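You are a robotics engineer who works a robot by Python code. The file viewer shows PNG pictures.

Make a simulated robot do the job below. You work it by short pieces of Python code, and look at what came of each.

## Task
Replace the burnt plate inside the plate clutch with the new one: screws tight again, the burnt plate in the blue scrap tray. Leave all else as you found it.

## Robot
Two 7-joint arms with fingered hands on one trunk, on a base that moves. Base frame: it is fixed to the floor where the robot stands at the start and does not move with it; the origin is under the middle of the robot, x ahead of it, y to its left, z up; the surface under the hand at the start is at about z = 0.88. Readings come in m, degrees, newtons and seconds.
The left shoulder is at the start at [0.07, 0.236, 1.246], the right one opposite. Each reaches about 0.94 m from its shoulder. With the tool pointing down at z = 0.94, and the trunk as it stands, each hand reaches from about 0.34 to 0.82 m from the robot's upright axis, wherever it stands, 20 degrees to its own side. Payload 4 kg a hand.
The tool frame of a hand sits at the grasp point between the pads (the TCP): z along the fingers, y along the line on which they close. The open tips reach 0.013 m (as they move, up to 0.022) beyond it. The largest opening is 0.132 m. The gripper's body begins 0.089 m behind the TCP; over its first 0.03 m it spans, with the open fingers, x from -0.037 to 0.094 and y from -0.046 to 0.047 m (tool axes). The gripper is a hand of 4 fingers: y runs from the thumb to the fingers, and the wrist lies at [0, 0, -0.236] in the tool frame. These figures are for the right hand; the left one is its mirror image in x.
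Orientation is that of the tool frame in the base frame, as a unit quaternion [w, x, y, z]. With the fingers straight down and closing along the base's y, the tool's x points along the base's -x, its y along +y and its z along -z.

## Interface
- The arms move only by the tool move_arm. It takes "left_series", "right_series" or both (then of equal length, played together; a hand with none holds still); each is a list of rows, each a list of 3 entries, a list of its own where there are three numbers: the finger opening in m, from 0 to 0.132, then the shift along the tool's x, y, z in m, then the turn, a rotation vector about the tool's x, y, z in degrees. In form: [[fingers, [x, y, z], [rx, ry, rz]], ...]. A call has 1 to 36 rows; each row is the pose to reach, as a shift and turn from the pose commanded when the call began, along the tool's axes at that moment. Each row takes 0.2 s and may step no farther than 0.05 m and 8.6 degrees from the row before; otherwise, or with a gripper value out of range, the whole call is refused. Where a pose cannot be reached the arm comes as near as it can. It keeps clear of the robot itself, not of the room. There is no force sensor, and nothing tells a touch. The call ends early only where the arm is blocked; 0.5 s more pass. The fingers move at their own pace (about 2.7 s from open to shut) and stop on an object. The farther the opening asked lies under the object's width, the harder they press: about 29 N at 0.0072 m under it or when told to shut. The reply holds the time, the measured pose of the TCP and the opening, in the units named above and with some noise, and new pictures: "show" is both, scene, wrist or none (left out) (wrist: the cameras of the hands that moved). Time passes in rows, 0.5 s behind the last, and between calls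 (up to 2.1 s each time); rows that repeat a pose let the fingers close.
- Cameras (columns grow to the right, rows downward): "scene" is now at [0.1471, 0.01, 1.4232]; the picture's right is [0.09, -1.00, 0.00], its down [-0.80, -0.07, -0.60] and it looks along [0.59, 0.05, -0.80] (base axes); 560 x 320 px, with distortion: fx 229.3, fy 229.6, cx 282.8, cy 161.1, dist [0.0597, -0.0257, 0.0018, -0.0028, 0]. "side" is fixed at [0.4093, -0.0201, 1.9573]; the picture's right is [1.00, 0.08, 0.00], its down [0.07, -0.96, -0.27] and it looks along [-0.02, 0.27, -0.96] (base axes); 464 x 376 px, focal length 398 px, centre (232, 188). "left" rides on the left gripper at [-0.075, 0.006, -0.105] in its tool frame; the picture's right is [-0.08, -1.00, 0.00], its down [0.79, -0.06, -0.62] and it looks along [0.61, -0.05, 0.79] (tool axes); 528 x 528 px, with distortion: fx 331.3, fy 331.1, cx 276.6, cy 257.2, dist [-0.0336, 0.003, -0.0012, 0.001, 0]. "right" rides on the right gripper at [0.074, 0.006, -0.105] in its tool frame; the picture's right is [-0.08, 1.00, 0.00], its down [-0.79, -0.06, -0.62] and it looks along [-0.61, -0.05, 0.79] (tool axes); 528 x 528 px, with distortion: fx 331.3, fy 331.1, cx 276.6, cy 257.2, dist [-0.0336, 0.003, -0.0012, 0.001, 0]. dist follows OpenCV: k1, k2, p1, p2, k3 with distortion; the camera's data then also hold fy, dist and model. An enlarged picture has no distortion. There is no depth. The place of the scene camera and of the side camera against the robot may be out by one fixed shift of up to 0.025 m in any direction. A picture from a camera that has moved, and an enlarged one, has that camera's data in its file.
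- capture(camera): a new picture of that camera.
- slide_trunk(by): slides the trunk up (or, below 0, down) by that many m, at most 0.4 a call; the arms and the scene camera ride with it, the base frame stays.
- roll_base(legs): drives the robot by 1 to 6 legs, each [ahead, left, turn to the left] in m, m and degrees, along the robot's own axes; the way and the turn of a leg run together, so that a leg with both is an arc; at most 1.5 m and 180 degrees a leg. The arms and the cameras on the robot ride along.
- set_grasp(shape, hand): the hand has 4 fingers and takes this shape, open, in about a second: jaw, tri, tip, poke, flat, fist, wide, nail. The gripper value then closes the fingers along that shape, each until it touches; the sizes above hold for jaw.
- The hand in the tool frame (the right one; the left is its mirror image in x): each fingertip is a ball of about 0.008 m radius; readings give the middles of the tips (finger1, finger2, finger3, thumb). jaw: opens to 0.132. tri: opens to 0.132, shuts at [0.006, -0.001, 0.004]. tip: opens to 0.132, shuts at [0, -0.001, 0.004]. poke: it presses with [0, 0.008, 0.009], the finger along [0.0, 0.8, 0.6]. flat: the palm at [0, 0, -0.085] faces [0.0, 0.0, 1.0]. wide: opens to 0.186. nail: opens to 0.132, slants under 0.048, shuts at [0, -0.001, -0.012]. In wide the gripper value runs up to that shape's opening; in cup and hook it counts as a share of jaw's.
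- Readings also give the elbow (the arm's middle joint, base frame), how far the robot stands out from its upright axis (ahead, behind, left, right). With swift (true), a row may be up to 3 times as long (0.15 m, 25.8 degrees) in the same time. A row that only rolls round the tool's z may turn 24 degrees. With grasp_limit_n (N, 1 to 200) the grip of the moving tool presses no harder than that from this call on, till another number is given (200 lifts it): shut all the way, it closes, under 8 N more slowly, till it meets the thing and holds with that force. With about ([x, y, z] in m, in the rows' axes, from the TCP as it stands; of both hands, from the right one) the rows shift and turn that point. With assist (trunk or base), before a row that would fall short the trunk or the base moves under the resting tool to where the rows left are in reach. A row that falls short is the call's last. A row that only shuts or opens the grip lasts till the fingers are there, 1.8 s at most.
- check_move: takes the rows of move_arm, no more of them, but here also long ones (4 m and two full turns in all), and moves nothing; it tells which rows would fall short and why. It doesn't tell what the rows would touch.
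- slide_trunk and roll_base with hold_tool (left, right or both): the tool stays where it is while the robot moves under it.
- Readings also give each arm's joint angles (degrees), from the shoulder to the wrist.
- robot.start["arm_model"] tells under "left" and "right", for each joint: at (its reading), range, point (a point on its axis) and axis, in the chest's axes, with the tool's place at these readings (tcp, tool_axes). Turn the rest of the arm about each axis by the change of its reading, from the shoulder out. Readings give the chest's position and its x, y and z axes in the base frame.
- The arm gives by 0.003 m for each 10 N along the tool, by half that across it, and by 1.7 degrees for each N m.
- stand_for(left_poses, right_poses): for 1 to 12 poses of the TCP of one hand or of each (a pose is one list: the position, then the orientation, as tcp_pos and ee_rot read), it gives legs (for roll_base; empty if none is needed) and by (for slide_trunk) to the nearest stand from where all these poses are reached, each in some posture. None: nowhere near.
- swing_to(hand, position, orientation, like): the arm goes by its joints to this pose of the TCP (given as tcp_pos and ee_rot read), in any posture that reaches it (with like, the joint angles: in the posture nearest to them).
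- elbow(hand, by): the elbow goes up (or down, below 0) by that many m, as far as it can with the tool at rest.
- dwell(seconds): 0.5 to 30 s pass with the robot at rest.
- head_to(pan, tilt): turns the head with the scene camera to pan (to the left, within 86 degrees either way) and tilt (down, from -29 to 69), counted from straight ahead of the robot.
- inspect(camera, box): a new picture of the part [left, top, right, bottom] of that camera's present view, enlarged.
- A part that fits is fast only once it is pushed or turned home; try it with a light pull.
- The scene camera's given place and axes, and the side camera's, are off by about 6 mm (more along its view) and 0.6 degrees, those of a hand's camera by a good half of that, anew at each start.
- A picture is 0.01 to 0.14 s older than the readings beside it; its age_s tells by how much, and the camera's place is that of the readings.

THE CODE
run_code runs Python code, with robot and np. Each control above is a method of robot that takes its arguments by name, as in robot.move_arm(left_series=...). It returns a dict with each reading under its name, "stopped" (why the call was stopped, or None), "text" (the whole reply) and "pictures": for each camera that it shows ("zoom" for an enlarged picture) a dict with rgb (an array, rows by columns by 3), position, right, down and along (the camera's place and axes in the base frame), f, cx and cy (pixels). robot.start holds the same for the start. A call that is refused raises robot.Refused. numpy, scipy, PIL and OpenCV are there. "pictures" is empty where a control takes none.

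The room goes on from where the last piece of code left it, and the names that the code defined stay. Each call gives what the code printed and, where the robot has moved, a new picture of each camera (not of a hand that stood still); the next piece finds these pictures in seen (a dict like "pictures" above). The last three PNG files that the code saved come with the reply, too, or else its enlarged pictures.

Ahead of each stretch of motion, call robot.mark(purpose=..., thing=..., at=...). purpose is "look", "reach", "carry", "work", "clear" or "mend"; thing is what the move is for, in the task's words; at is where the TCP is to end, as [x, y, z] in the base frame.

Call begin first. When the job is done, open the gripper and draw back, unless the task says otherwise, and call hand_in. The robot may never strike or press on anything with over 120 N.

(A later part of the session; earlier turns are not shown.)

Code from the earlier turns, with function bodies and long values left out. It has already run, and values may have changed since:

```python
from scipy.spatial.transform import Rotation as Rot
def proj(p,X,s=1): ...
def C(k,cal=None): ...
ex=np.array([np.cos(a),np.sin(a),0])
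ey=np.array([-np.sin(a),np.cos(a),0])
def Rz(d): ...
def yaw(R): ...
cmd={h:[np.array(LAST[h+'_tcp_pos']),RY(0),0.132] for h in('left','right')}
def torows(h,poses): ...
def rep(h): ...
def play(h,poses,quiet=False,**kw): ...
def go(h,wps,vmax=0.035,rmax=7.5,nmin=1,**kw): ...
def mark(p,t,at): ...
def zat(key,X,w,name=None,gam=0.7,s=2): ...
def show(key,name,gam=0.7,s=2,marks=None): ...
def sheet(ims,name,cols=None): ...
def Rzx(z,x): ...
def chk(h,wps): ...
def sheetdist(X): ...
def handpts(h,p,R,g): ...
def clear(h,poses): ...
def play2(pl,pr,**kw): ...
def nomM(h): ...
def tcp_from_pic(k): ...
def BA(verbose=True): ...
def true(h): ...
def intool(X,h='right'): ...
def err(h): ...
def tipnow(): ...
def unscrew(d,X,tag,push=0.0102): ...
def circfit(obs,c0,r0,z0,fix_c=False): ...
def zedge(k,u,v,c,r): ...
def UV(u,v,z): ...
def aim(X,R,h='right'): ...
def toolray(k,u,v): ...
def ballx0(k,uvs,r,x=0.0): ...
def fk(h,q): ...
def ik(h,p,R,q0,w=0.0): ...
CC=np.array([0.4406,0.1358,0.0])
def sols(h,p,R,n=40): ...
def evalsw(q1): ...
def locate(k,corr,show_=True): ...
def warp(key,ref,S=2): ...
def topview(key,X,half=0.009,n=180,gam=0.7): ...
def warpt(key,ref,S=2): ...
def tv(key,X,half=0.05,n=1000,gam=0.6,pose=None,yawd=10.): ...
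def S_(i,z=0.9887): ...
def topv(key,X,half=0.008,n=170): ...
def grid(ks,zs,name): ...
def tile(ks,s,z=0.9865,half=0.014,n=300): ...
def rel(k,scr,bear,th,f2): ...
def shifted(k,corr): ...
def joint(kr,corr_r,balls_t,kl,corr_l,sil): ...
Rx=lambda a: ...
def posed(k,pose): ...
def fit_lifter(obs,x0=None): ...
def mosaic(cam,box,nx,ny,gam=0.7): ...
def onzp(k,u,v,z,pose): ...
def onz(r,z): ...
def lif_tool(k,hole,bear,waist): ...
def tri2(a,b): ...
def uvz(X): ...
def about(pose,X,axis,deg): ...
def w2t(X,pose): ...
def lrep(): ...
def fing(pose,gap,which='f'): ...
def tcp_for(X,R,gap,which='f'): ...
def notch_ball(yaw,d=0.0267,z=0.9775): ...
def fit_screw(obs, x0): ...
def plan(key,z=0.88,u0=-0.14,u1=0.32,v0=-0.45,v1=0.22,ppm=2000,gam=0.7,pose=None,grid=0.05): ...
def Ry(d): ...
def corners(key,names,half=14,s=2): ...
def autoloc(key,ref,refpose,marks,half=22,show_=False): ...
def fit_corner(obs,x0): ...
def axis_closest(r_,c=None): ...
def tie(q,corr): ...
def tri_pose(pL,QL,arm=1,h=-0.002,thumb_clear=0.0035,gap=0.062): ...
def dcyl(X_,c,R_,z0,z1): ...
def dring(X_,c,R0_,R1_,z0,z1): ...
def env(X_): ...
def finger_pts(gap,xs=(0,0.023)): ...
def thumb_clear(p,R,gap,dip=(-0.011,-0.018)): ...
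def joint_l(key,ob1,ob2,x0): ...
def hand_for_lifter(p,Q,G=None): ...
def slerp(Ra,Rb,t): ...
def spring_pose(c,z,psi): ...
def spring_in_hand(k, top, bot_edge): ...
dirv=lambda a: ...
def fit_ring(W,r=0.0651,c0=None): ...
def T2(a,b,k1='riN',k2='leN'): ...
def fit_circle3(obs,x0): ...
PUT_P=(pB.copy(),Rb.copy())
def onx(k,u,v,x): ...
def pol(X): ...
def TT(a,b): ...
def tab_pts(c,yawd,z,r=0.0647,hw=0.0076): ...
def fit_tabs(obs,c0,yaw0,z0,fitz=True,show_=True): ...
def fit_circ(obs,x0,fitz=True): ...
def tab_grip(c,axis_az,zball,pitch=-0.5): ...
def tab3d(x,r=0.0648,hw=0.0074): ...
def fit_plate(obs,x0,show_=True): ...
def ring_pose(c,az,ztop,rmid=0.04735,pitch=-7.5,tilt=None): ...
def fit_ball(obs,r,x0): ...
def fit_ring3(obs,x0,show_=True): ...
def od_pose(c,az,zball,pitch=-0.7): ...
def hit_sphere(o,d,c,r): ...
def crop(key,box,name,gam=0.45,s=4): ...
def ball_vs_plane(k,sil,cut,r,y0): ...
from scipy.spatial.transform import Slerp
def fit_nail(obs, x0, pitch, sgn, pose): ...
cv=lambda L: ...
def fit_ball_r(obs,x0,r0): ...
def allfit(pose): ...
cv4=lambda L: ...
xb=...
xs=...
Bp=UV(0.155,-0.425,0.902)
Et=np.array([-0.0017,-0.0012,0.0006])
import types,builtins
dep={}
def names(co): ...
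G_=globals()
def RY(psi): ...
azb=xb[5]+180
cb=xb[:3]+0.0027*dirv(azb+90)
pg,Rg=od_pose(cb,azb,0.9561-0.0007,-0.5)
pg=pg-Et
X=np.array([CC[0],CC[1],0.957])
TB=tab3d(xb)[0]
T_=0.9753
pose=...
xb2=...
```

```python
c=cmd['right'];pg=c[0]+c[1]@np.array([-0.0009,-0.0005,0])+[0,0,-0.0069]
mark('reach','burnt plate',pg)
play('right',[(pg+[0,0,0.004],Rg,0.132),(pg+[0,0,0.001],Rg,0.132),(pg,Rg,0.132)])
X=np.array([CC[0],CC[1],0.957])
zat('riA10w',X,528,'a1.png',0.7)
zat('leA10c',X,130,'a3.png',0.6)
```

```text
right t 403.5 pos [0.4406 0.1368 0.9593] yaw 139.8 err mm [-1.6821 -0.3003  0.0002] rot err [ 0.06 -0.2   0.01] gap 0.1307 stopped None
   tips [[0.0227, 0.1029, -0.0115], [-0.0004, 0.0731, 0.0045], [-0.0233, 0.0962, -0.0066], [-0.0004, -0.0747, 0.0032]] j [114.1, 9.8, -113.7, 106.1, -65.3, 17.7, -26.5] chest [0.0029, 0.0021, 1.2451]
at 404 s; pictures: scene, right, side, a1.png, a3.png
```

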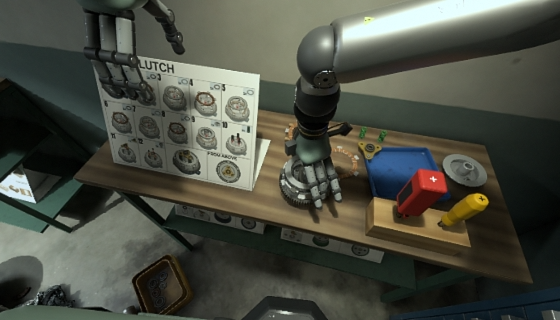

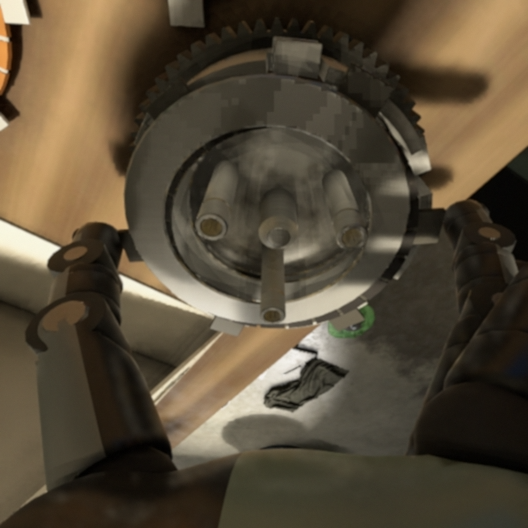

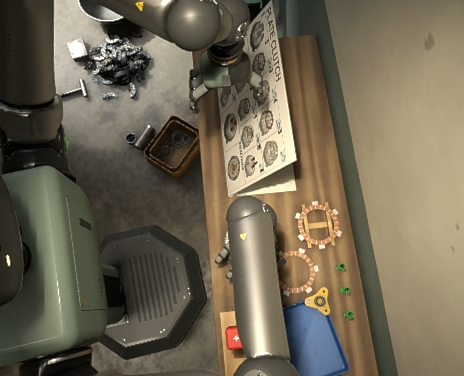

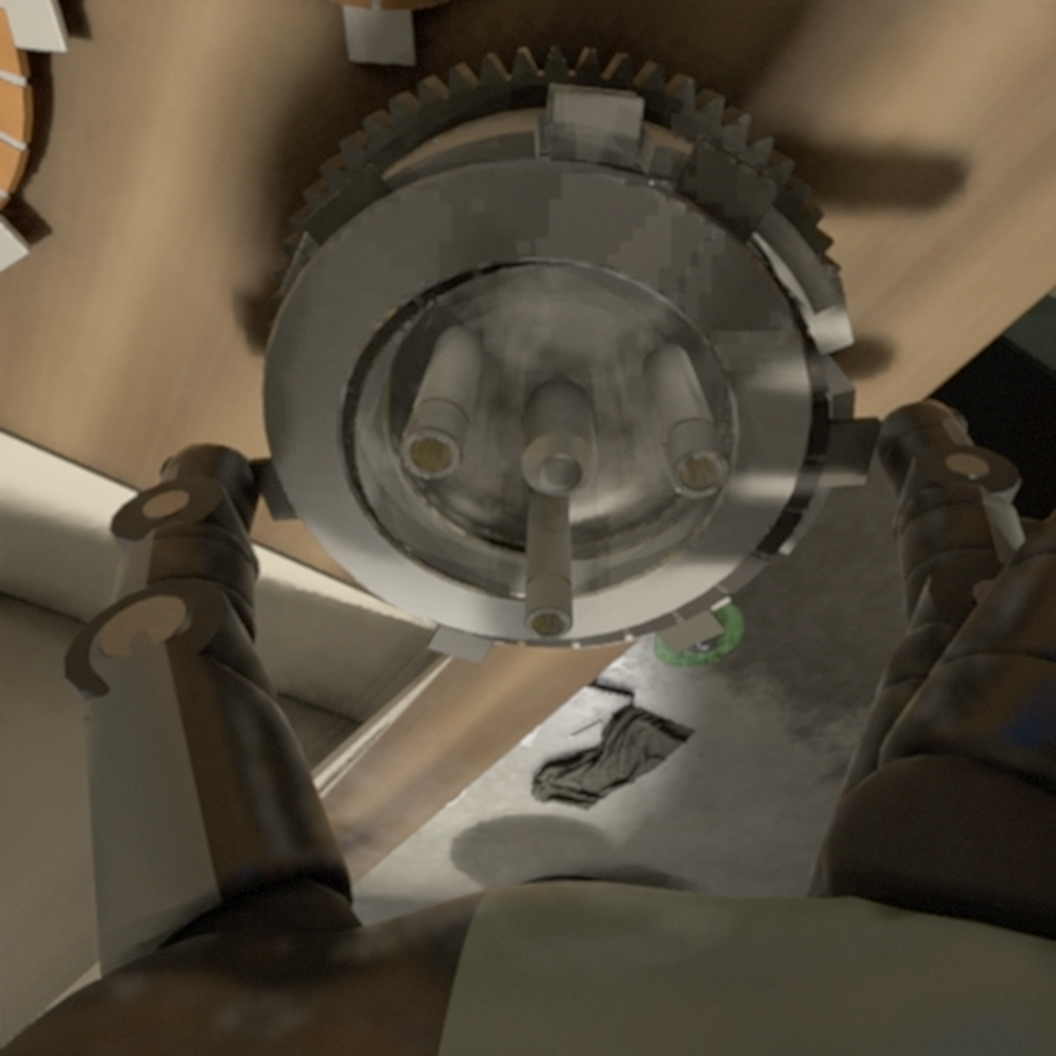

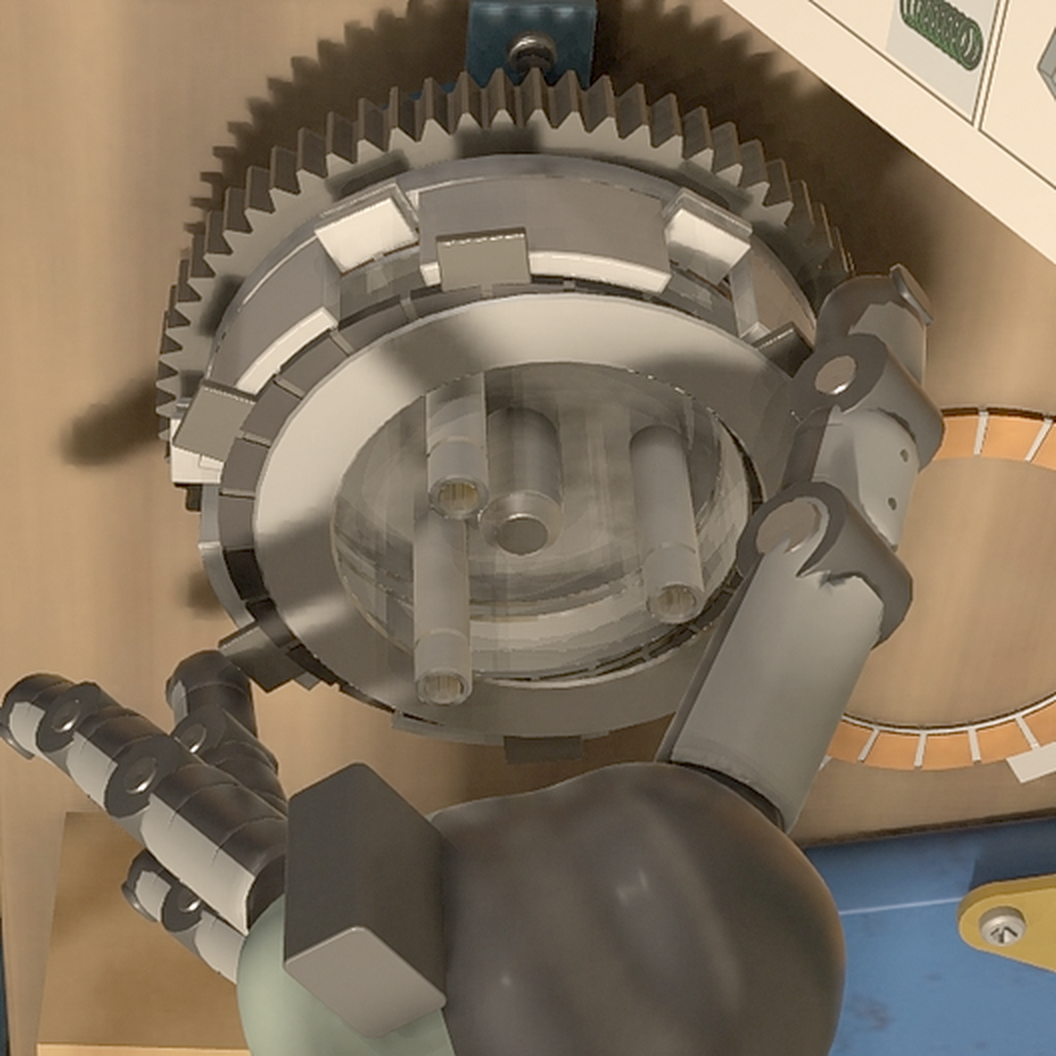

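```python
TB=tab3d(xb2)[0]
pose=locate('riA10w',[(S_(0,T_),430,455),(S_(2,T_),699,472),(S_(1,T_),549,622),(TB[(3,'p')],879,418),(TB[(3,'m')],866,484),(TB[(0,'m')],250,461),(TB[(0,'p')],273,519),(TB[(1,'m')],430,648),(TB[(1,'p')],483,662)])
print('true-cmd',(pose[0]-cmd['right'][0])*1000, 'tcp',uvz(pose[0]))
print('burnt in tool',w2t(xb2[:3],pose)*1000,'steel',w2t(xs[:3],pose)*1000)
```

```text
locate: shift mm [ 2.4155 -2.6395 -0.2731] yaw -0.16 res [ 1.9 -2.6  0.1 -0.1 -0.7 -1.   1.7  2.3 -1.3 -2.9 -0.9  3.4  0.7  1.  -1.  -0.6 -1.7  0.9]
true-cmd [-1.4783 -2.1796  1.0679] tcp [  0.   -0.9 960.4]
burnt in tool [-2.4236 -0.3787  3.9631] steel [ 1.9724 -4.8043  1.5477]
at 404 s; pictures: none, as the robot has not moved
```

```python
pg=cmd['right'][0]+[0,0,-0.0006]
mark('carry','burnt plate',UV(0.155,-0.425,0.908))
play('right',[(pg,Rg,0.132),(pg,Rg,0.118),(pg,Rg,0.118),(pg,Rg,0.118),(pg,Rg,0.118)]+[(pg+[0,0,dz],Rg,0.118) for dz in (0.001,0.003,0.005,0.006)],grasp_limit_n=6)
zat('riA11w',X,528,'a1.png',0.7)
zat('leA11c',X,130,'a3.png',0.6)
```

```text
right t 405.9 pos [0.4388 0.1383 0.9645] yaw 139.8 err mm [-3.4821  1.1997 -0.1998] rot err [-0.01 -0.06  0.01] gap 0.1282 stopped None
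   tips [[0.0227, 0.0785, 0.0026], [-0.0002, 0.0716, 0.006], [-0.0226, 0.0851, 0.0008], [0.0004, -0.0728, 0.0039]] j [114.5, 9.9, -113.4, 106.0, -65.6, 18.2, -26.7] chest [0.003, 0.0022, 1.2451]
at 406 s; pictures: scene, right, side, a1.png, a3.png
```

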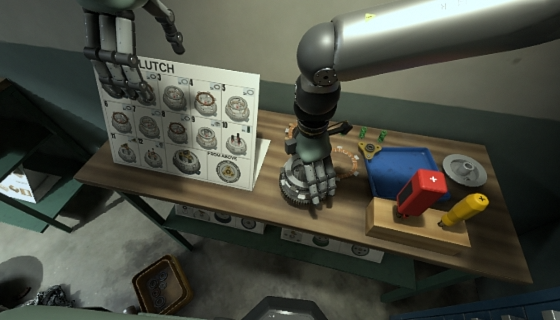

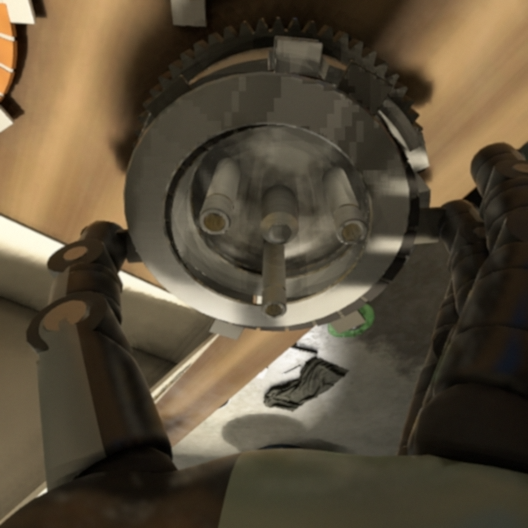

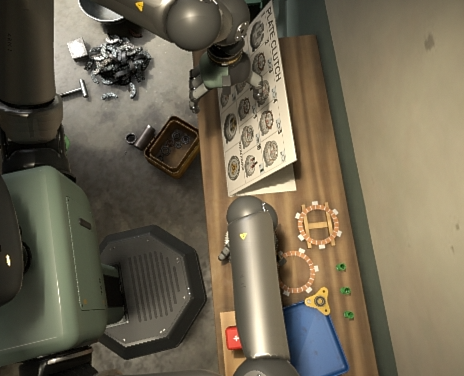

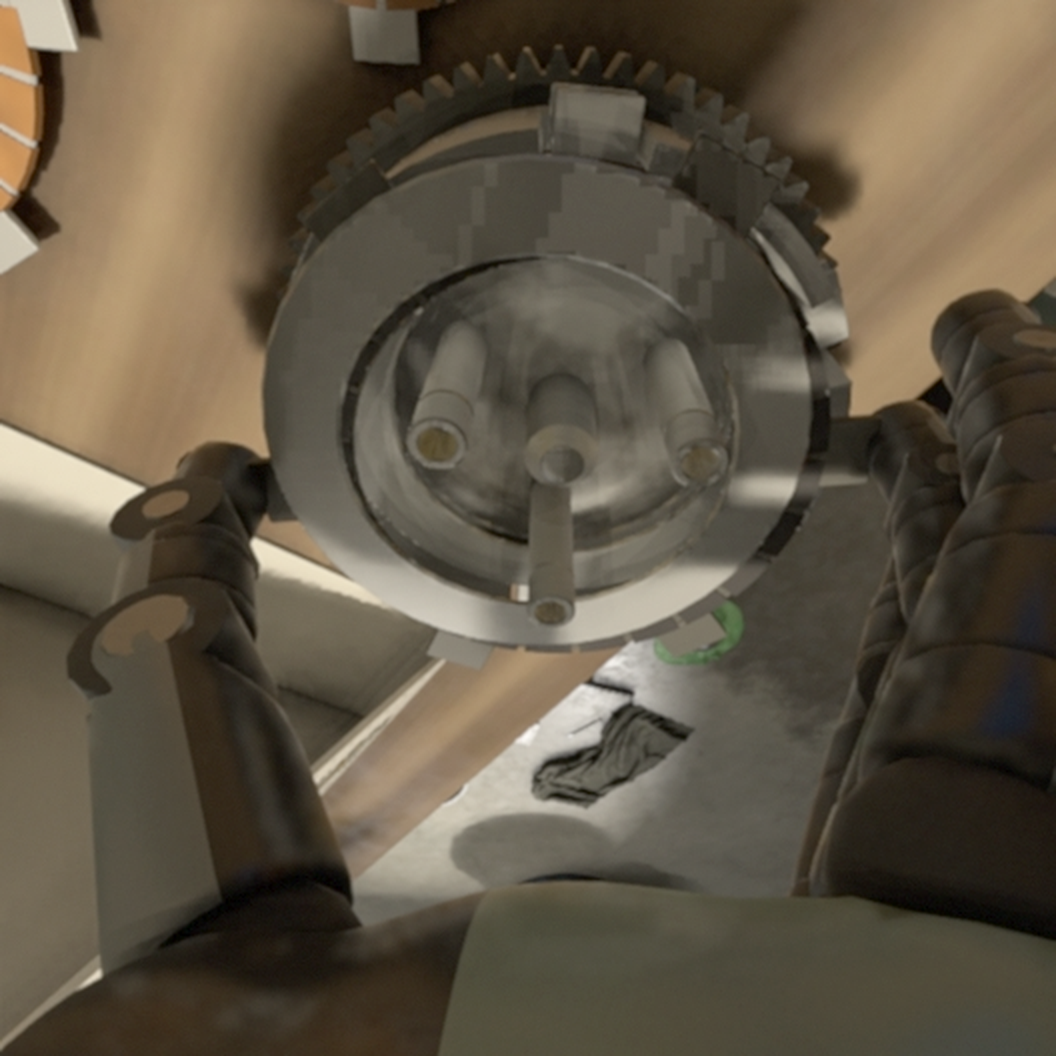

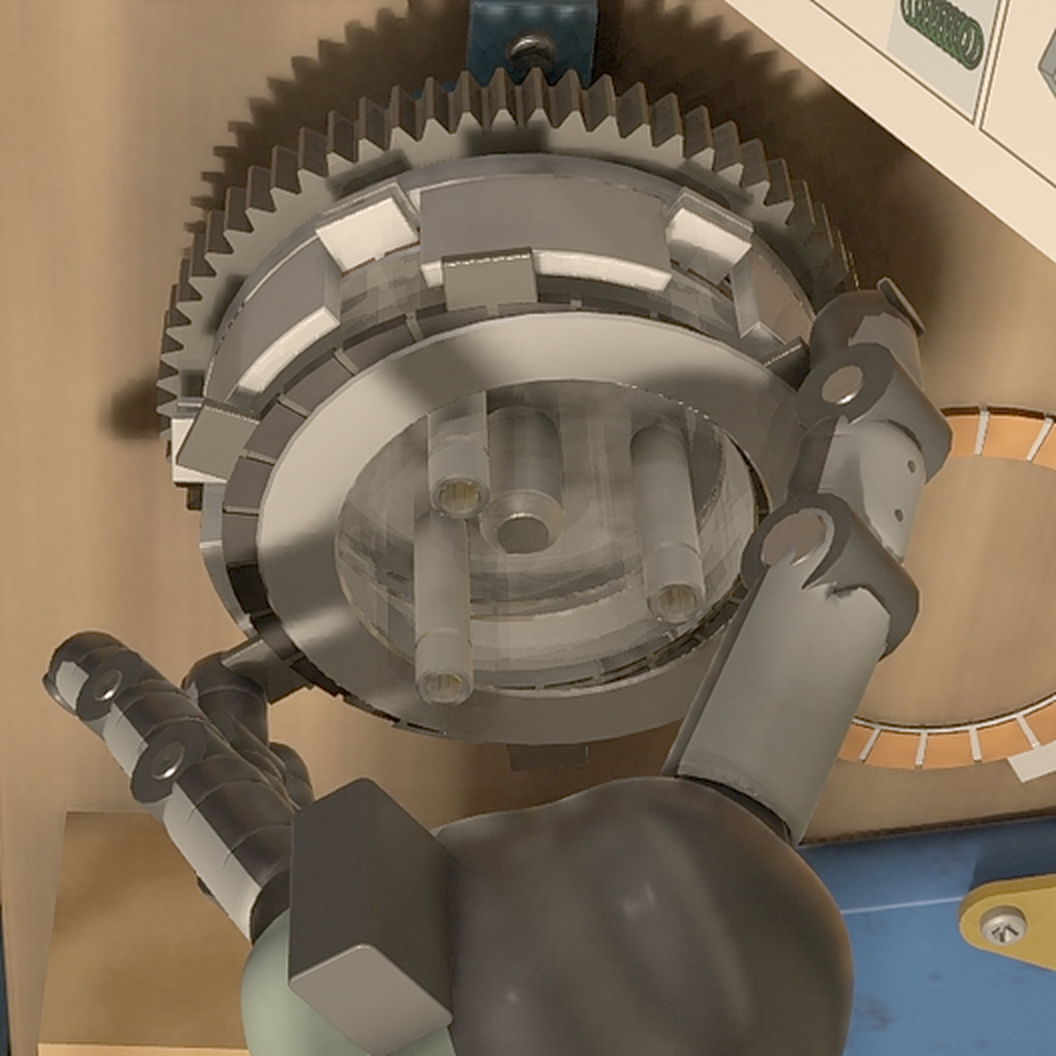

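```python
pose=locate('riA11w',[(S_(0,T_),436,445),(S_(2,T_),698,463),(S_(1,T_),551,611)])
print('true-cmd',(pose[0]-cmd['right'][0])*1000, 'tcp',uvz(pose[0]))
ql=tie(C('leA11c'),[(S_(1,T_),460,496),(S_(0,T_),675,600),(S_(2,T_),444,684)])
xb3=fit_plate([(posed('riA11w',pose),[(867,484),(272,520),(428,654),(482,668),(725,636),(302,212),(372,159),(697,140),(780,182)]),(ql,[(442,263),(531,254),(800,341),(177,458),(205,404),(222,657),(272,703),(511,771),(587,765)])],xb2+[0,0,0.005,0,0,0])
def tilt_tool(x,pose):
    n=pose[1].T@Rot.from_rotvec([x[3],x[4],0],degrees=True).apply([0,0,1]);return np.round(np.degrees([n[0],n[1]]),2)
print('burnt in tool',w2t(xb3[:3],pose)*1000,'normal lean toward tool x,y',tilt_tool(xb3,pose))
```

```text
locate: shift mm [ 1.7786 -3.0472  0.3446] yaw -0.47 res [ 0.4 -0.3  0.  -0.2 -0.5  0.6]
true-cmd [-1.154  -2.0298 -1.461 ] tcp [  0.4  -0.8 963.2]
tie mm [ 1.06 -0.16] [-0.2 -1.3  0.5  0.3 -0.2  1. ]
plate: centre [ -0.6   1.  959.7] tilt [1.4  1.61] yaw 49.41 res [-1.2 -2.6 -0.5  0.5 -1.  -1.6 -2.2  0.6  1.3 -0.5  1.1  7.6 -3.6  3.2  3.3 -7.3 -1.8 -2.9  2.1 -2.2  0.6 -2.4  2.2  1.1 -1.8  3.9 -0.3 -0.1 -1.8
  4.9 -3.9  0.7 -0.9 -0.4 -2.9 -1.4]
burnt in tool [-2.0219 -0.4025  3.5187] normal lean toward tool x,y [2.25 0.58]
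at 406 s; pictures: none, as the robot has not moved
```

```python
p_=cmd['right'][0].copy()
play('right',[(p_+[0,0,dz],Rg,0.118) for dz in (0.001,0.003,0.006,0.009,0.010)])
zat('riA12w',X,528,'a1.png',0.7)
zat('leA12c',X,130,'a3.png',0.6)
```

```text
right t 407.5 pos [0.4394 0.1359 0.9758] yaw 139.8 err mm [-2.8821 -1.2003  1.1002] rot err [ 0.1  -0.1   0.01] gap 0.1283 stopped None
   tips [[0.0227, 0.0785, 0.0026], [-0.0002, 0.0716, 0.006], [-0.0234, 0.0839, 0.0019], [0.0004, -0.0728, 0.0039]] j [116.0, 10.0, -113.4, 106.4, -65.4, 19.6, -26.4] chest [0.0028, 0.0025, 1.247]
at 408 s; pictures: scene, right, side, a1.png, a3.png
```

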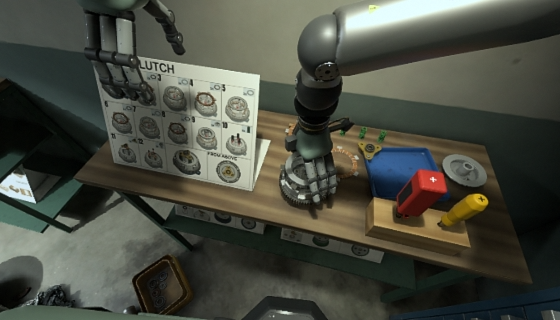

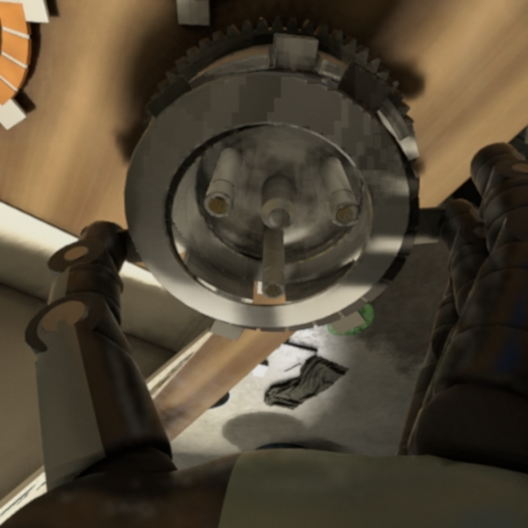

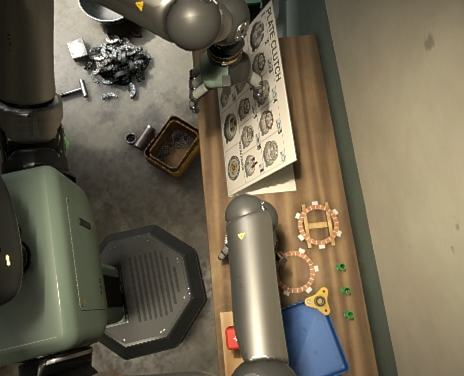

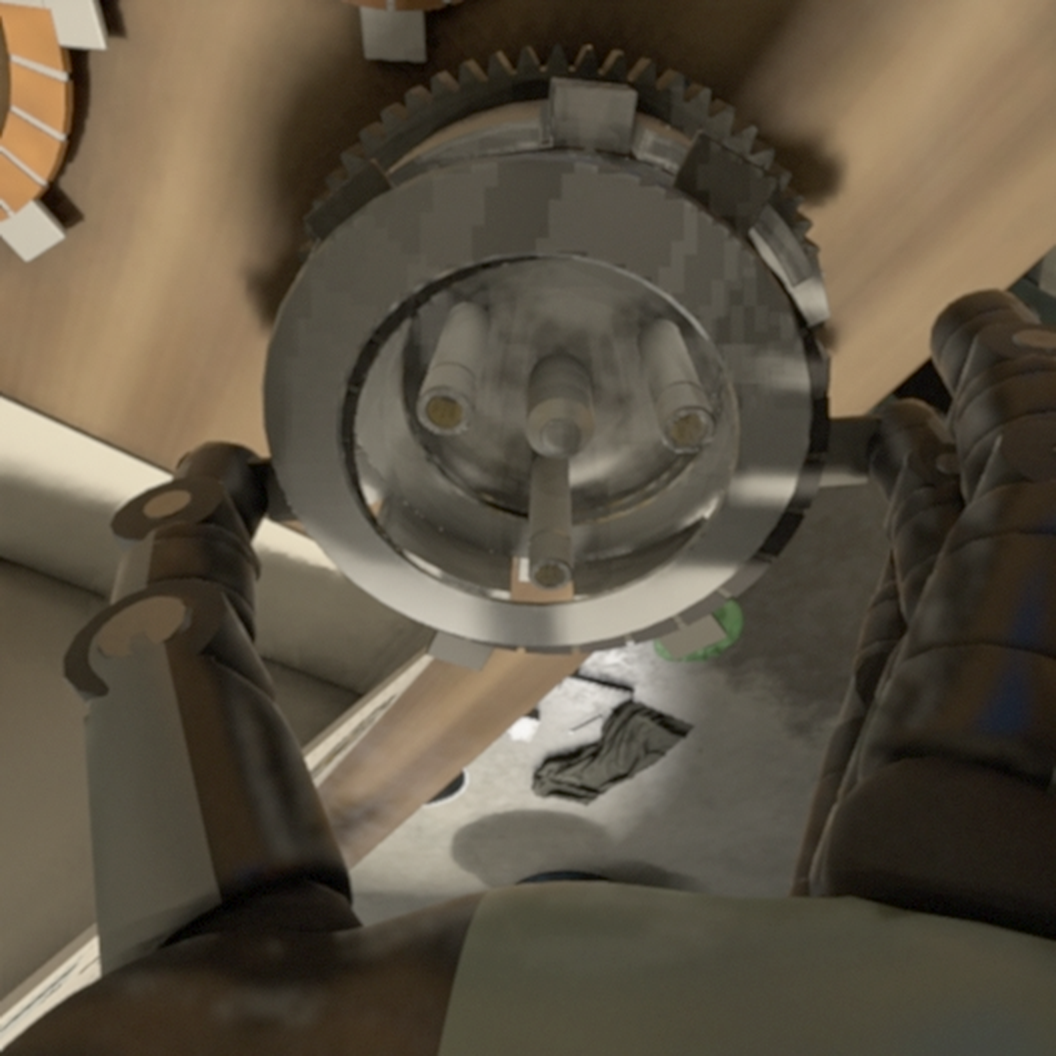

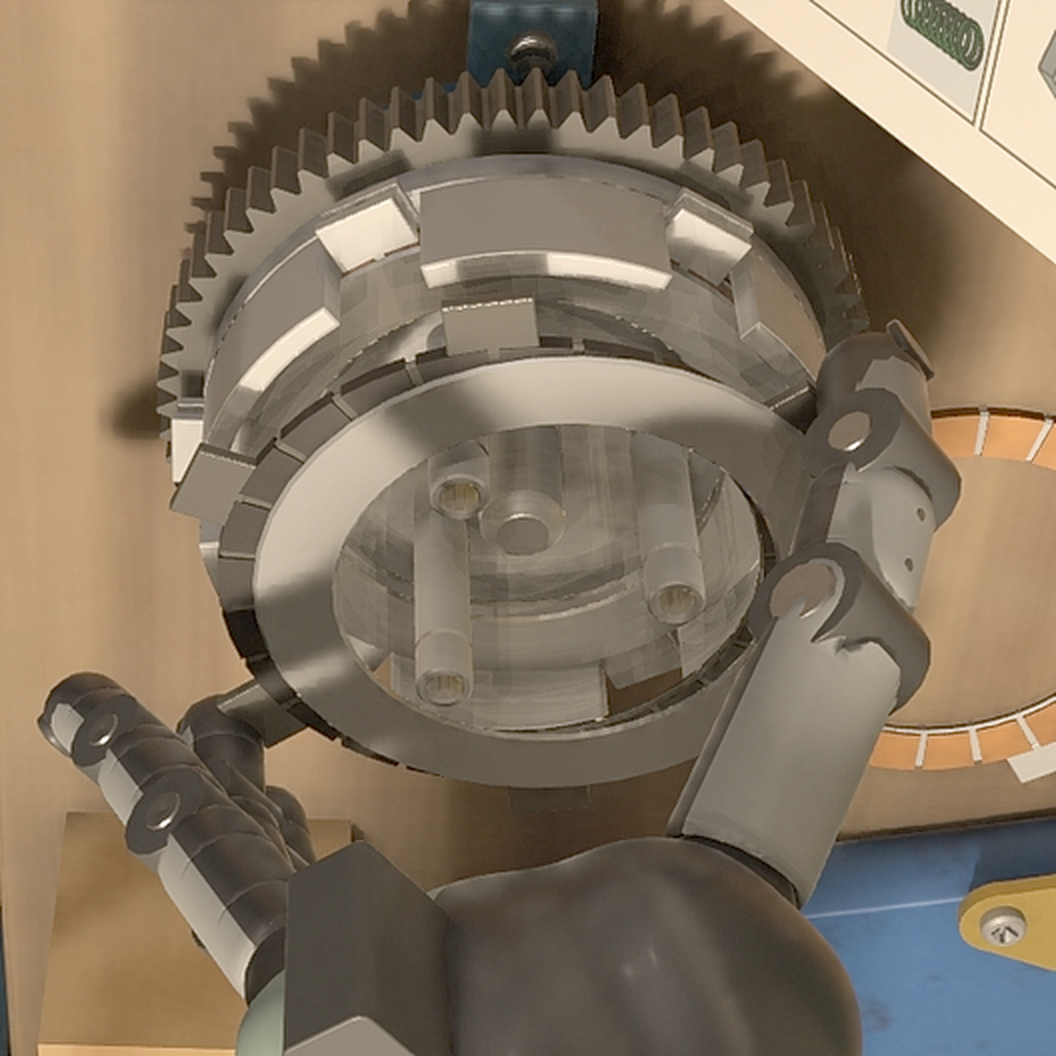

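```python
from scipy.interpolate import PchipInterpolator
def smooth(h,wps,n,rw=0.002):
    """minimum-jerk pass along a smooth curve through the waypoints (pos,R,gap)"""
    pts_=[cmd[h]]+[[np.array(p,float),R,g] for p,R,g in wps]
    L=[max(np.linalg.norm(b[0]-a[0]),rw*np.degrees(Rot.from_matrix(a[1].T@b[1]).magnitude()),1e-4) for a,b in zip(pts_[:-1],pts_[1:])]
    S=np.r_[0,np.cumsum(L)];S/=S[-1]
    fp=PchipInterpolator(S,np.array([q[0] for q in pts_]));sl_=Slerp(S,Rot.from_matrix([q[1] for q in pts_]))
    out=[]
    for t in np.arange(1,n+1)/n:
        s=0.7*(t-np.sin(2*np.pi*t)/(2*np.pi))+0.3*(3*t*t-2*t**3);s=min(s,1)
        out.append((fp(s),sl_(s).as_matrix(),float(np.interp(s,S,[q[2] for q in pts_]))))
    return out
def stats(h,w):
    p=np.array([cmd[h][0]]+[q[0] for q in w]+[w[-1][0]]);Rs=[cmd[h][1]]+[q[1] for q in w]
    a=np.diff(np.r_[p[:1],p],2,axis=0)/0.04
    print('rows',len(w),'max step',np.linalg.norm(np.diff(p,axis=0),axis=1).max().round(4),'max turn',max(np.degrees(Rot.from_matrix(a_.T@b_).magnitude()) for a_,b_ in zip(Rs[:-1],Rs[1:])).round(2),'max horiz acc',np.linalg.norm(a[:,:2],axis=1).max().round(2))
Lv=Rx(-0.5)@Ry(2.2)
pB=np.r_[PUT_P[0][:2],0.94]
print(uvz(PUT_P[0]))
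c=cmd['right']
w=smooth('right',[(np.r_[c[0][:2],0.990],RY(139.7)@Lv,0.118),(UV(0.03,-0.02,1.003),RY(135)@Lv,0.118),(UV(0.10,-0.12,0.998),RY(122)@Lv,0.118),(UV(0.142,-0.27,0.978),RY(107)@Lv,0.118),(np.r_[pB[:2]+0.03*ey[:2],0.948],RY(100)@Lv,0.118),(pB,RY(100)@Lv,0.118)],32)
stats('right',w)
print(robot.check_move(right_series=torows('right',w))['text'])
```

```text
[ 156.2 -422.3  916.5]
rows 32 max step 0.0288 max turn 2.72 max horiz acc 0.2
every row is in reach
right fingertips at the last pose, as now bent (base frame): [[0.593, -0.289, 0.94], [0.596, -0.266, 0.936], [0.579, -0.245, 0.939], [0.738, -0.241, 0.937]]
at 408 s; pictures: scene, side
```

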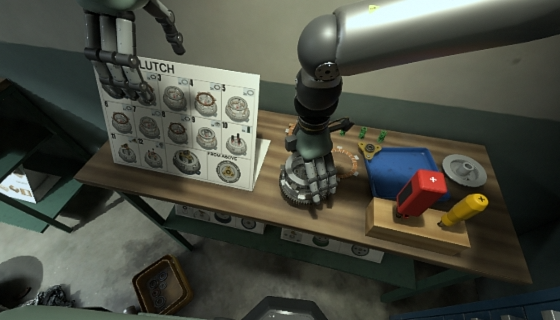

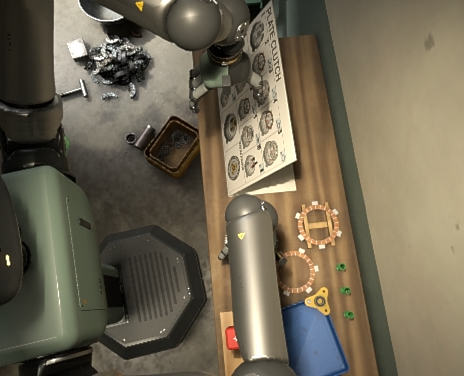

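```python
play('right',w)
zat('riB2w',Bp,528,'a1.png',0.7)
zat('scB2',Bp+[0,0,0.015],120,'a2.png',0.7)
zat('leB2',Bp+[0,0,0.015],88,'a3.png',0.7)
```

```text
right t 415.1 pos [ 0.6659 -0.2524  0.941 ] yaw 100.0 err mm [-1.8502  0.6121  1.    ] rot err [ 0.04  0.1  -0.03] gap 0.1287 stopped None
   tips [[0.0227, 0.0785, 0.0026], [-0.0002, 0.0716, 0.006], [-0.0235, 0.085, 0.0011], [-0.0002, -0.0718, 0.004]] j [117.7, 51.8, -134.0, 85.1, -71.6, 17.0, -52.4] chest [0.0045, 0.0006, 1.246]
at 415 s; pictures: scene, right, side, a1.png, a2.png, a3.png
```

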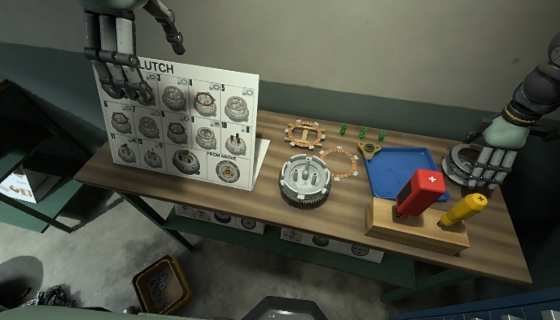

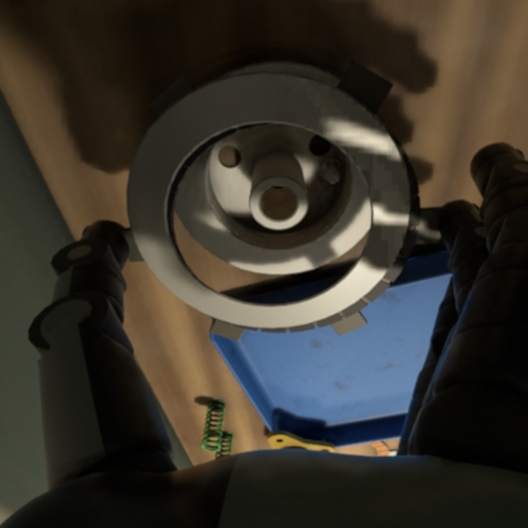

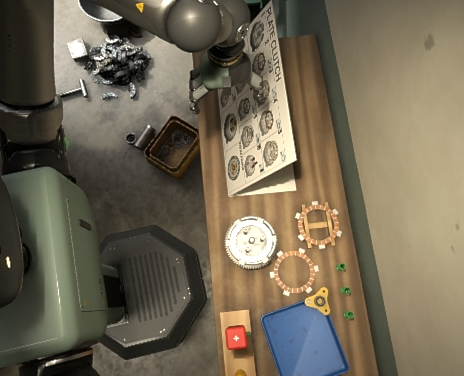

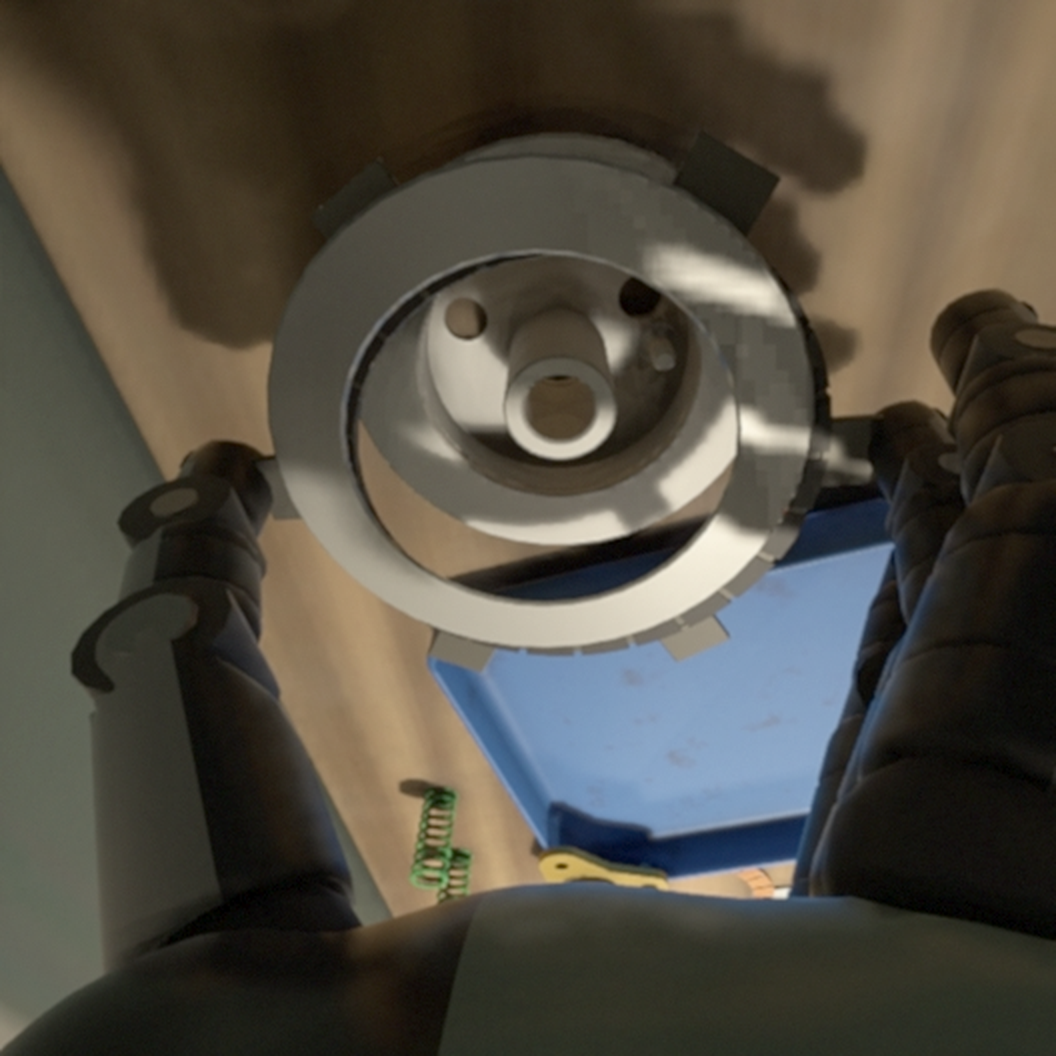

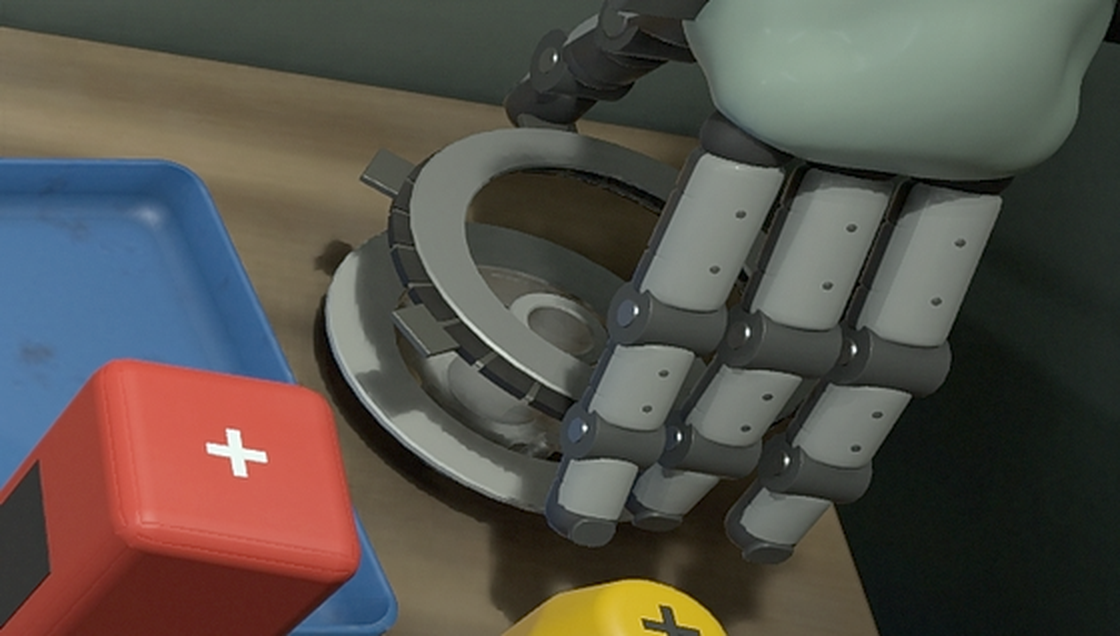

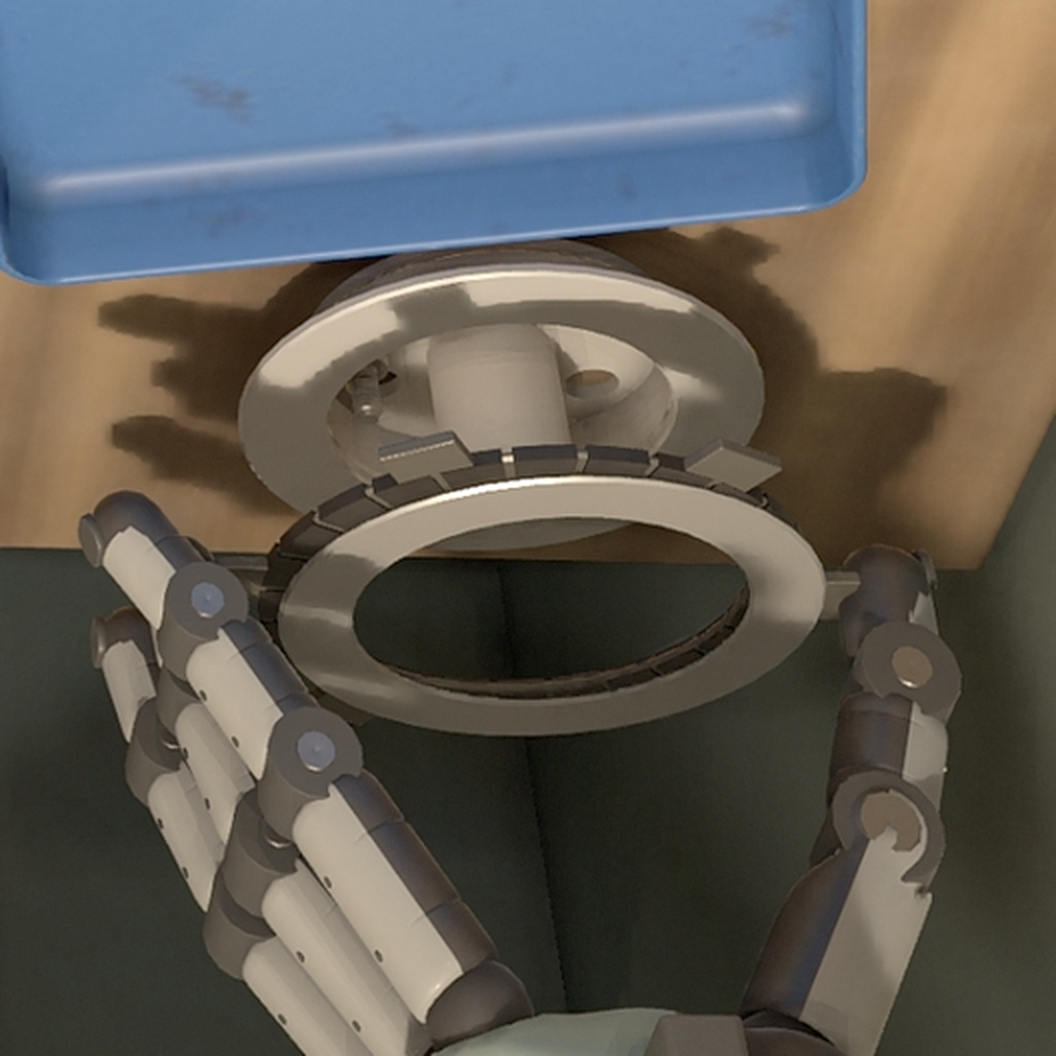

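```python
qr=C('riB2w');ql=C('leB2')
pose=tcp_from_pic('riB2w');print(uvz(pose[0]))
xbB=fit_plate([(qr,[(867,483),(273,520),(429,655),(481,671),(729,638),(676,660),(702,131),(780,180),(379,161),(313,215)])],np.r_[pose[0]+[0,0,-0.004],0,0,10])
print('burnt in tool',w2t(xbB[:3],pose)*1000,tilt_tool(xbB,pose))
TBB=tab3d(xbB)[0]
for k,X_ in TBB.items(): print(k,np.round(proj(ql,X_,2)))
```

```text
[ 153.8 -422.   940.8]
plate: centre [ 153.4 -419.9  936.5] tilt [1.82 0.13] yaw 9.9 res [-0.1 -1.7  1.4 -1.1 -1.1 -0.2 -0.3  0.6 -0.7  0.1  1.   0.9  1.6  2.1 -0.3 -0.9 -0.9 -1.  -0.3  1.4]
burnt in tool [-2.2111  0.2829  4.2409] [3.87 0.83]
(0, 'p') [866. 595.]
(0, 'm') [849. 630.]
(1, 'p') [729. 458.]
(1, 'm') [787. 480.]
(2, 'p') [385. 467.]
(2, 'm') [458. 450.]
(3, 'p') [210. 610.]
(3, 'm') [220. 575.]
(4, 'p') [362. 734.]
(4, 'm') [307. 716.]
(5, 'p') [676. 727.]
(5, 'm') [608. 741.]
at 415 s; pictures: none, as the robot has not moved
```

```python
qlB=tie(ql,[(TBB[(1,'p')],724,448),(TBB[(1,'m')],781,468),(TBB[(2,'p')],381,458),(TBB[(2,'m')],454,440),(TBB[(0,'m')],843,616),(TBB[(0,'p')],860,583)])
xf=fit_circ([(qr,[(365,410),(400,480),(470,527),(560,544),(650,527),(700,490),(500,141),(570,133),(640,147)]),(qlB,[(238,425),(260,355),(330,312),(420,282),(520,275),(620,287),(720,330),(763,400),(745,450),(520,549),(260,485)])],np.r_[Bp,0.053])
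xh=fit_circ([(qr,[(504,408),(616,408),(560,358),(560,461),(520,372),(600,445)])],np.r_[Bp[:2],0.918,0.013],fitz=False)
```

```text
tie mm [1.03 2.12] [-0.1 -0.9  1.   0.5 -1.4 -2.4 -1.4 -1.6  0.9  3.3  1.1  1.4]
circle [ 152.8 -423.5  897.5] R 54.61 [-1.18  1.33  0.85  0.04  0.45 -1.59  0.37  0.13 -0.07 -0.98  1.98  0.93  0.82 -0.82 -1.56 -1.01  0.48  0.73 -0.35 -0.56 -0.91]
circle [ 153.8 -424.5  918. ] R 13.09 [-0.2  -0.08  0.01  0.13  0.17 -0.02  0.  ]
at 415 s; pictures: none, as the robot has not moved
```

```python
c=cmd['right'];pd=c[0]+[0,0,-0.0362]-0.0006*ex-0.001*ey
Rd=RY(100)@Rx(-0.7)@Ry(1.0)
w=smooth('right',[(c[0]+[0,0,-0.022],RY(100)@Rx(-0.7)@Ry(3.5),0.118),(pd+[0,0,0.002],RY(100)@Rx(-0.7)@Ry(3.5),0.118),(pd,Rd,0.118)],10)
stats('right',w)
w+=[(pd,Rd,0.132)]
play('right',w)
zat('riB3w',Bp,400,'a1.png',0.6)
zat('leB3',Bp+[0,0,0.005],88,'a3.png',0.7)
```

```text
rows 10 max step 0.0076 max turn 1.22 max horiz acc 0.02
right t 417.7 pos [ 0.6662 -0.2542  0.9057] yaw 100.0 err mm [-1.1329 -0.0989  1.9   ] rot err [ 0.08  0.04 -0.03] gap 0.1303 stopped None
   tips [[0.0227, 0.0785, 0.0026], [-0.0001, 0.0733, 0.005], [-0.0235, 0.085, 0.0011], [-0.0003, -0.0735, 0.0035]] j [111.9, 53.1, -131.3, 83.6, -69.0, 15.0, -53.4] chest [0.005, 0.001, 1.2462]
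at 418 s; pictures: scene, right, side, a1.png, a3.png
```

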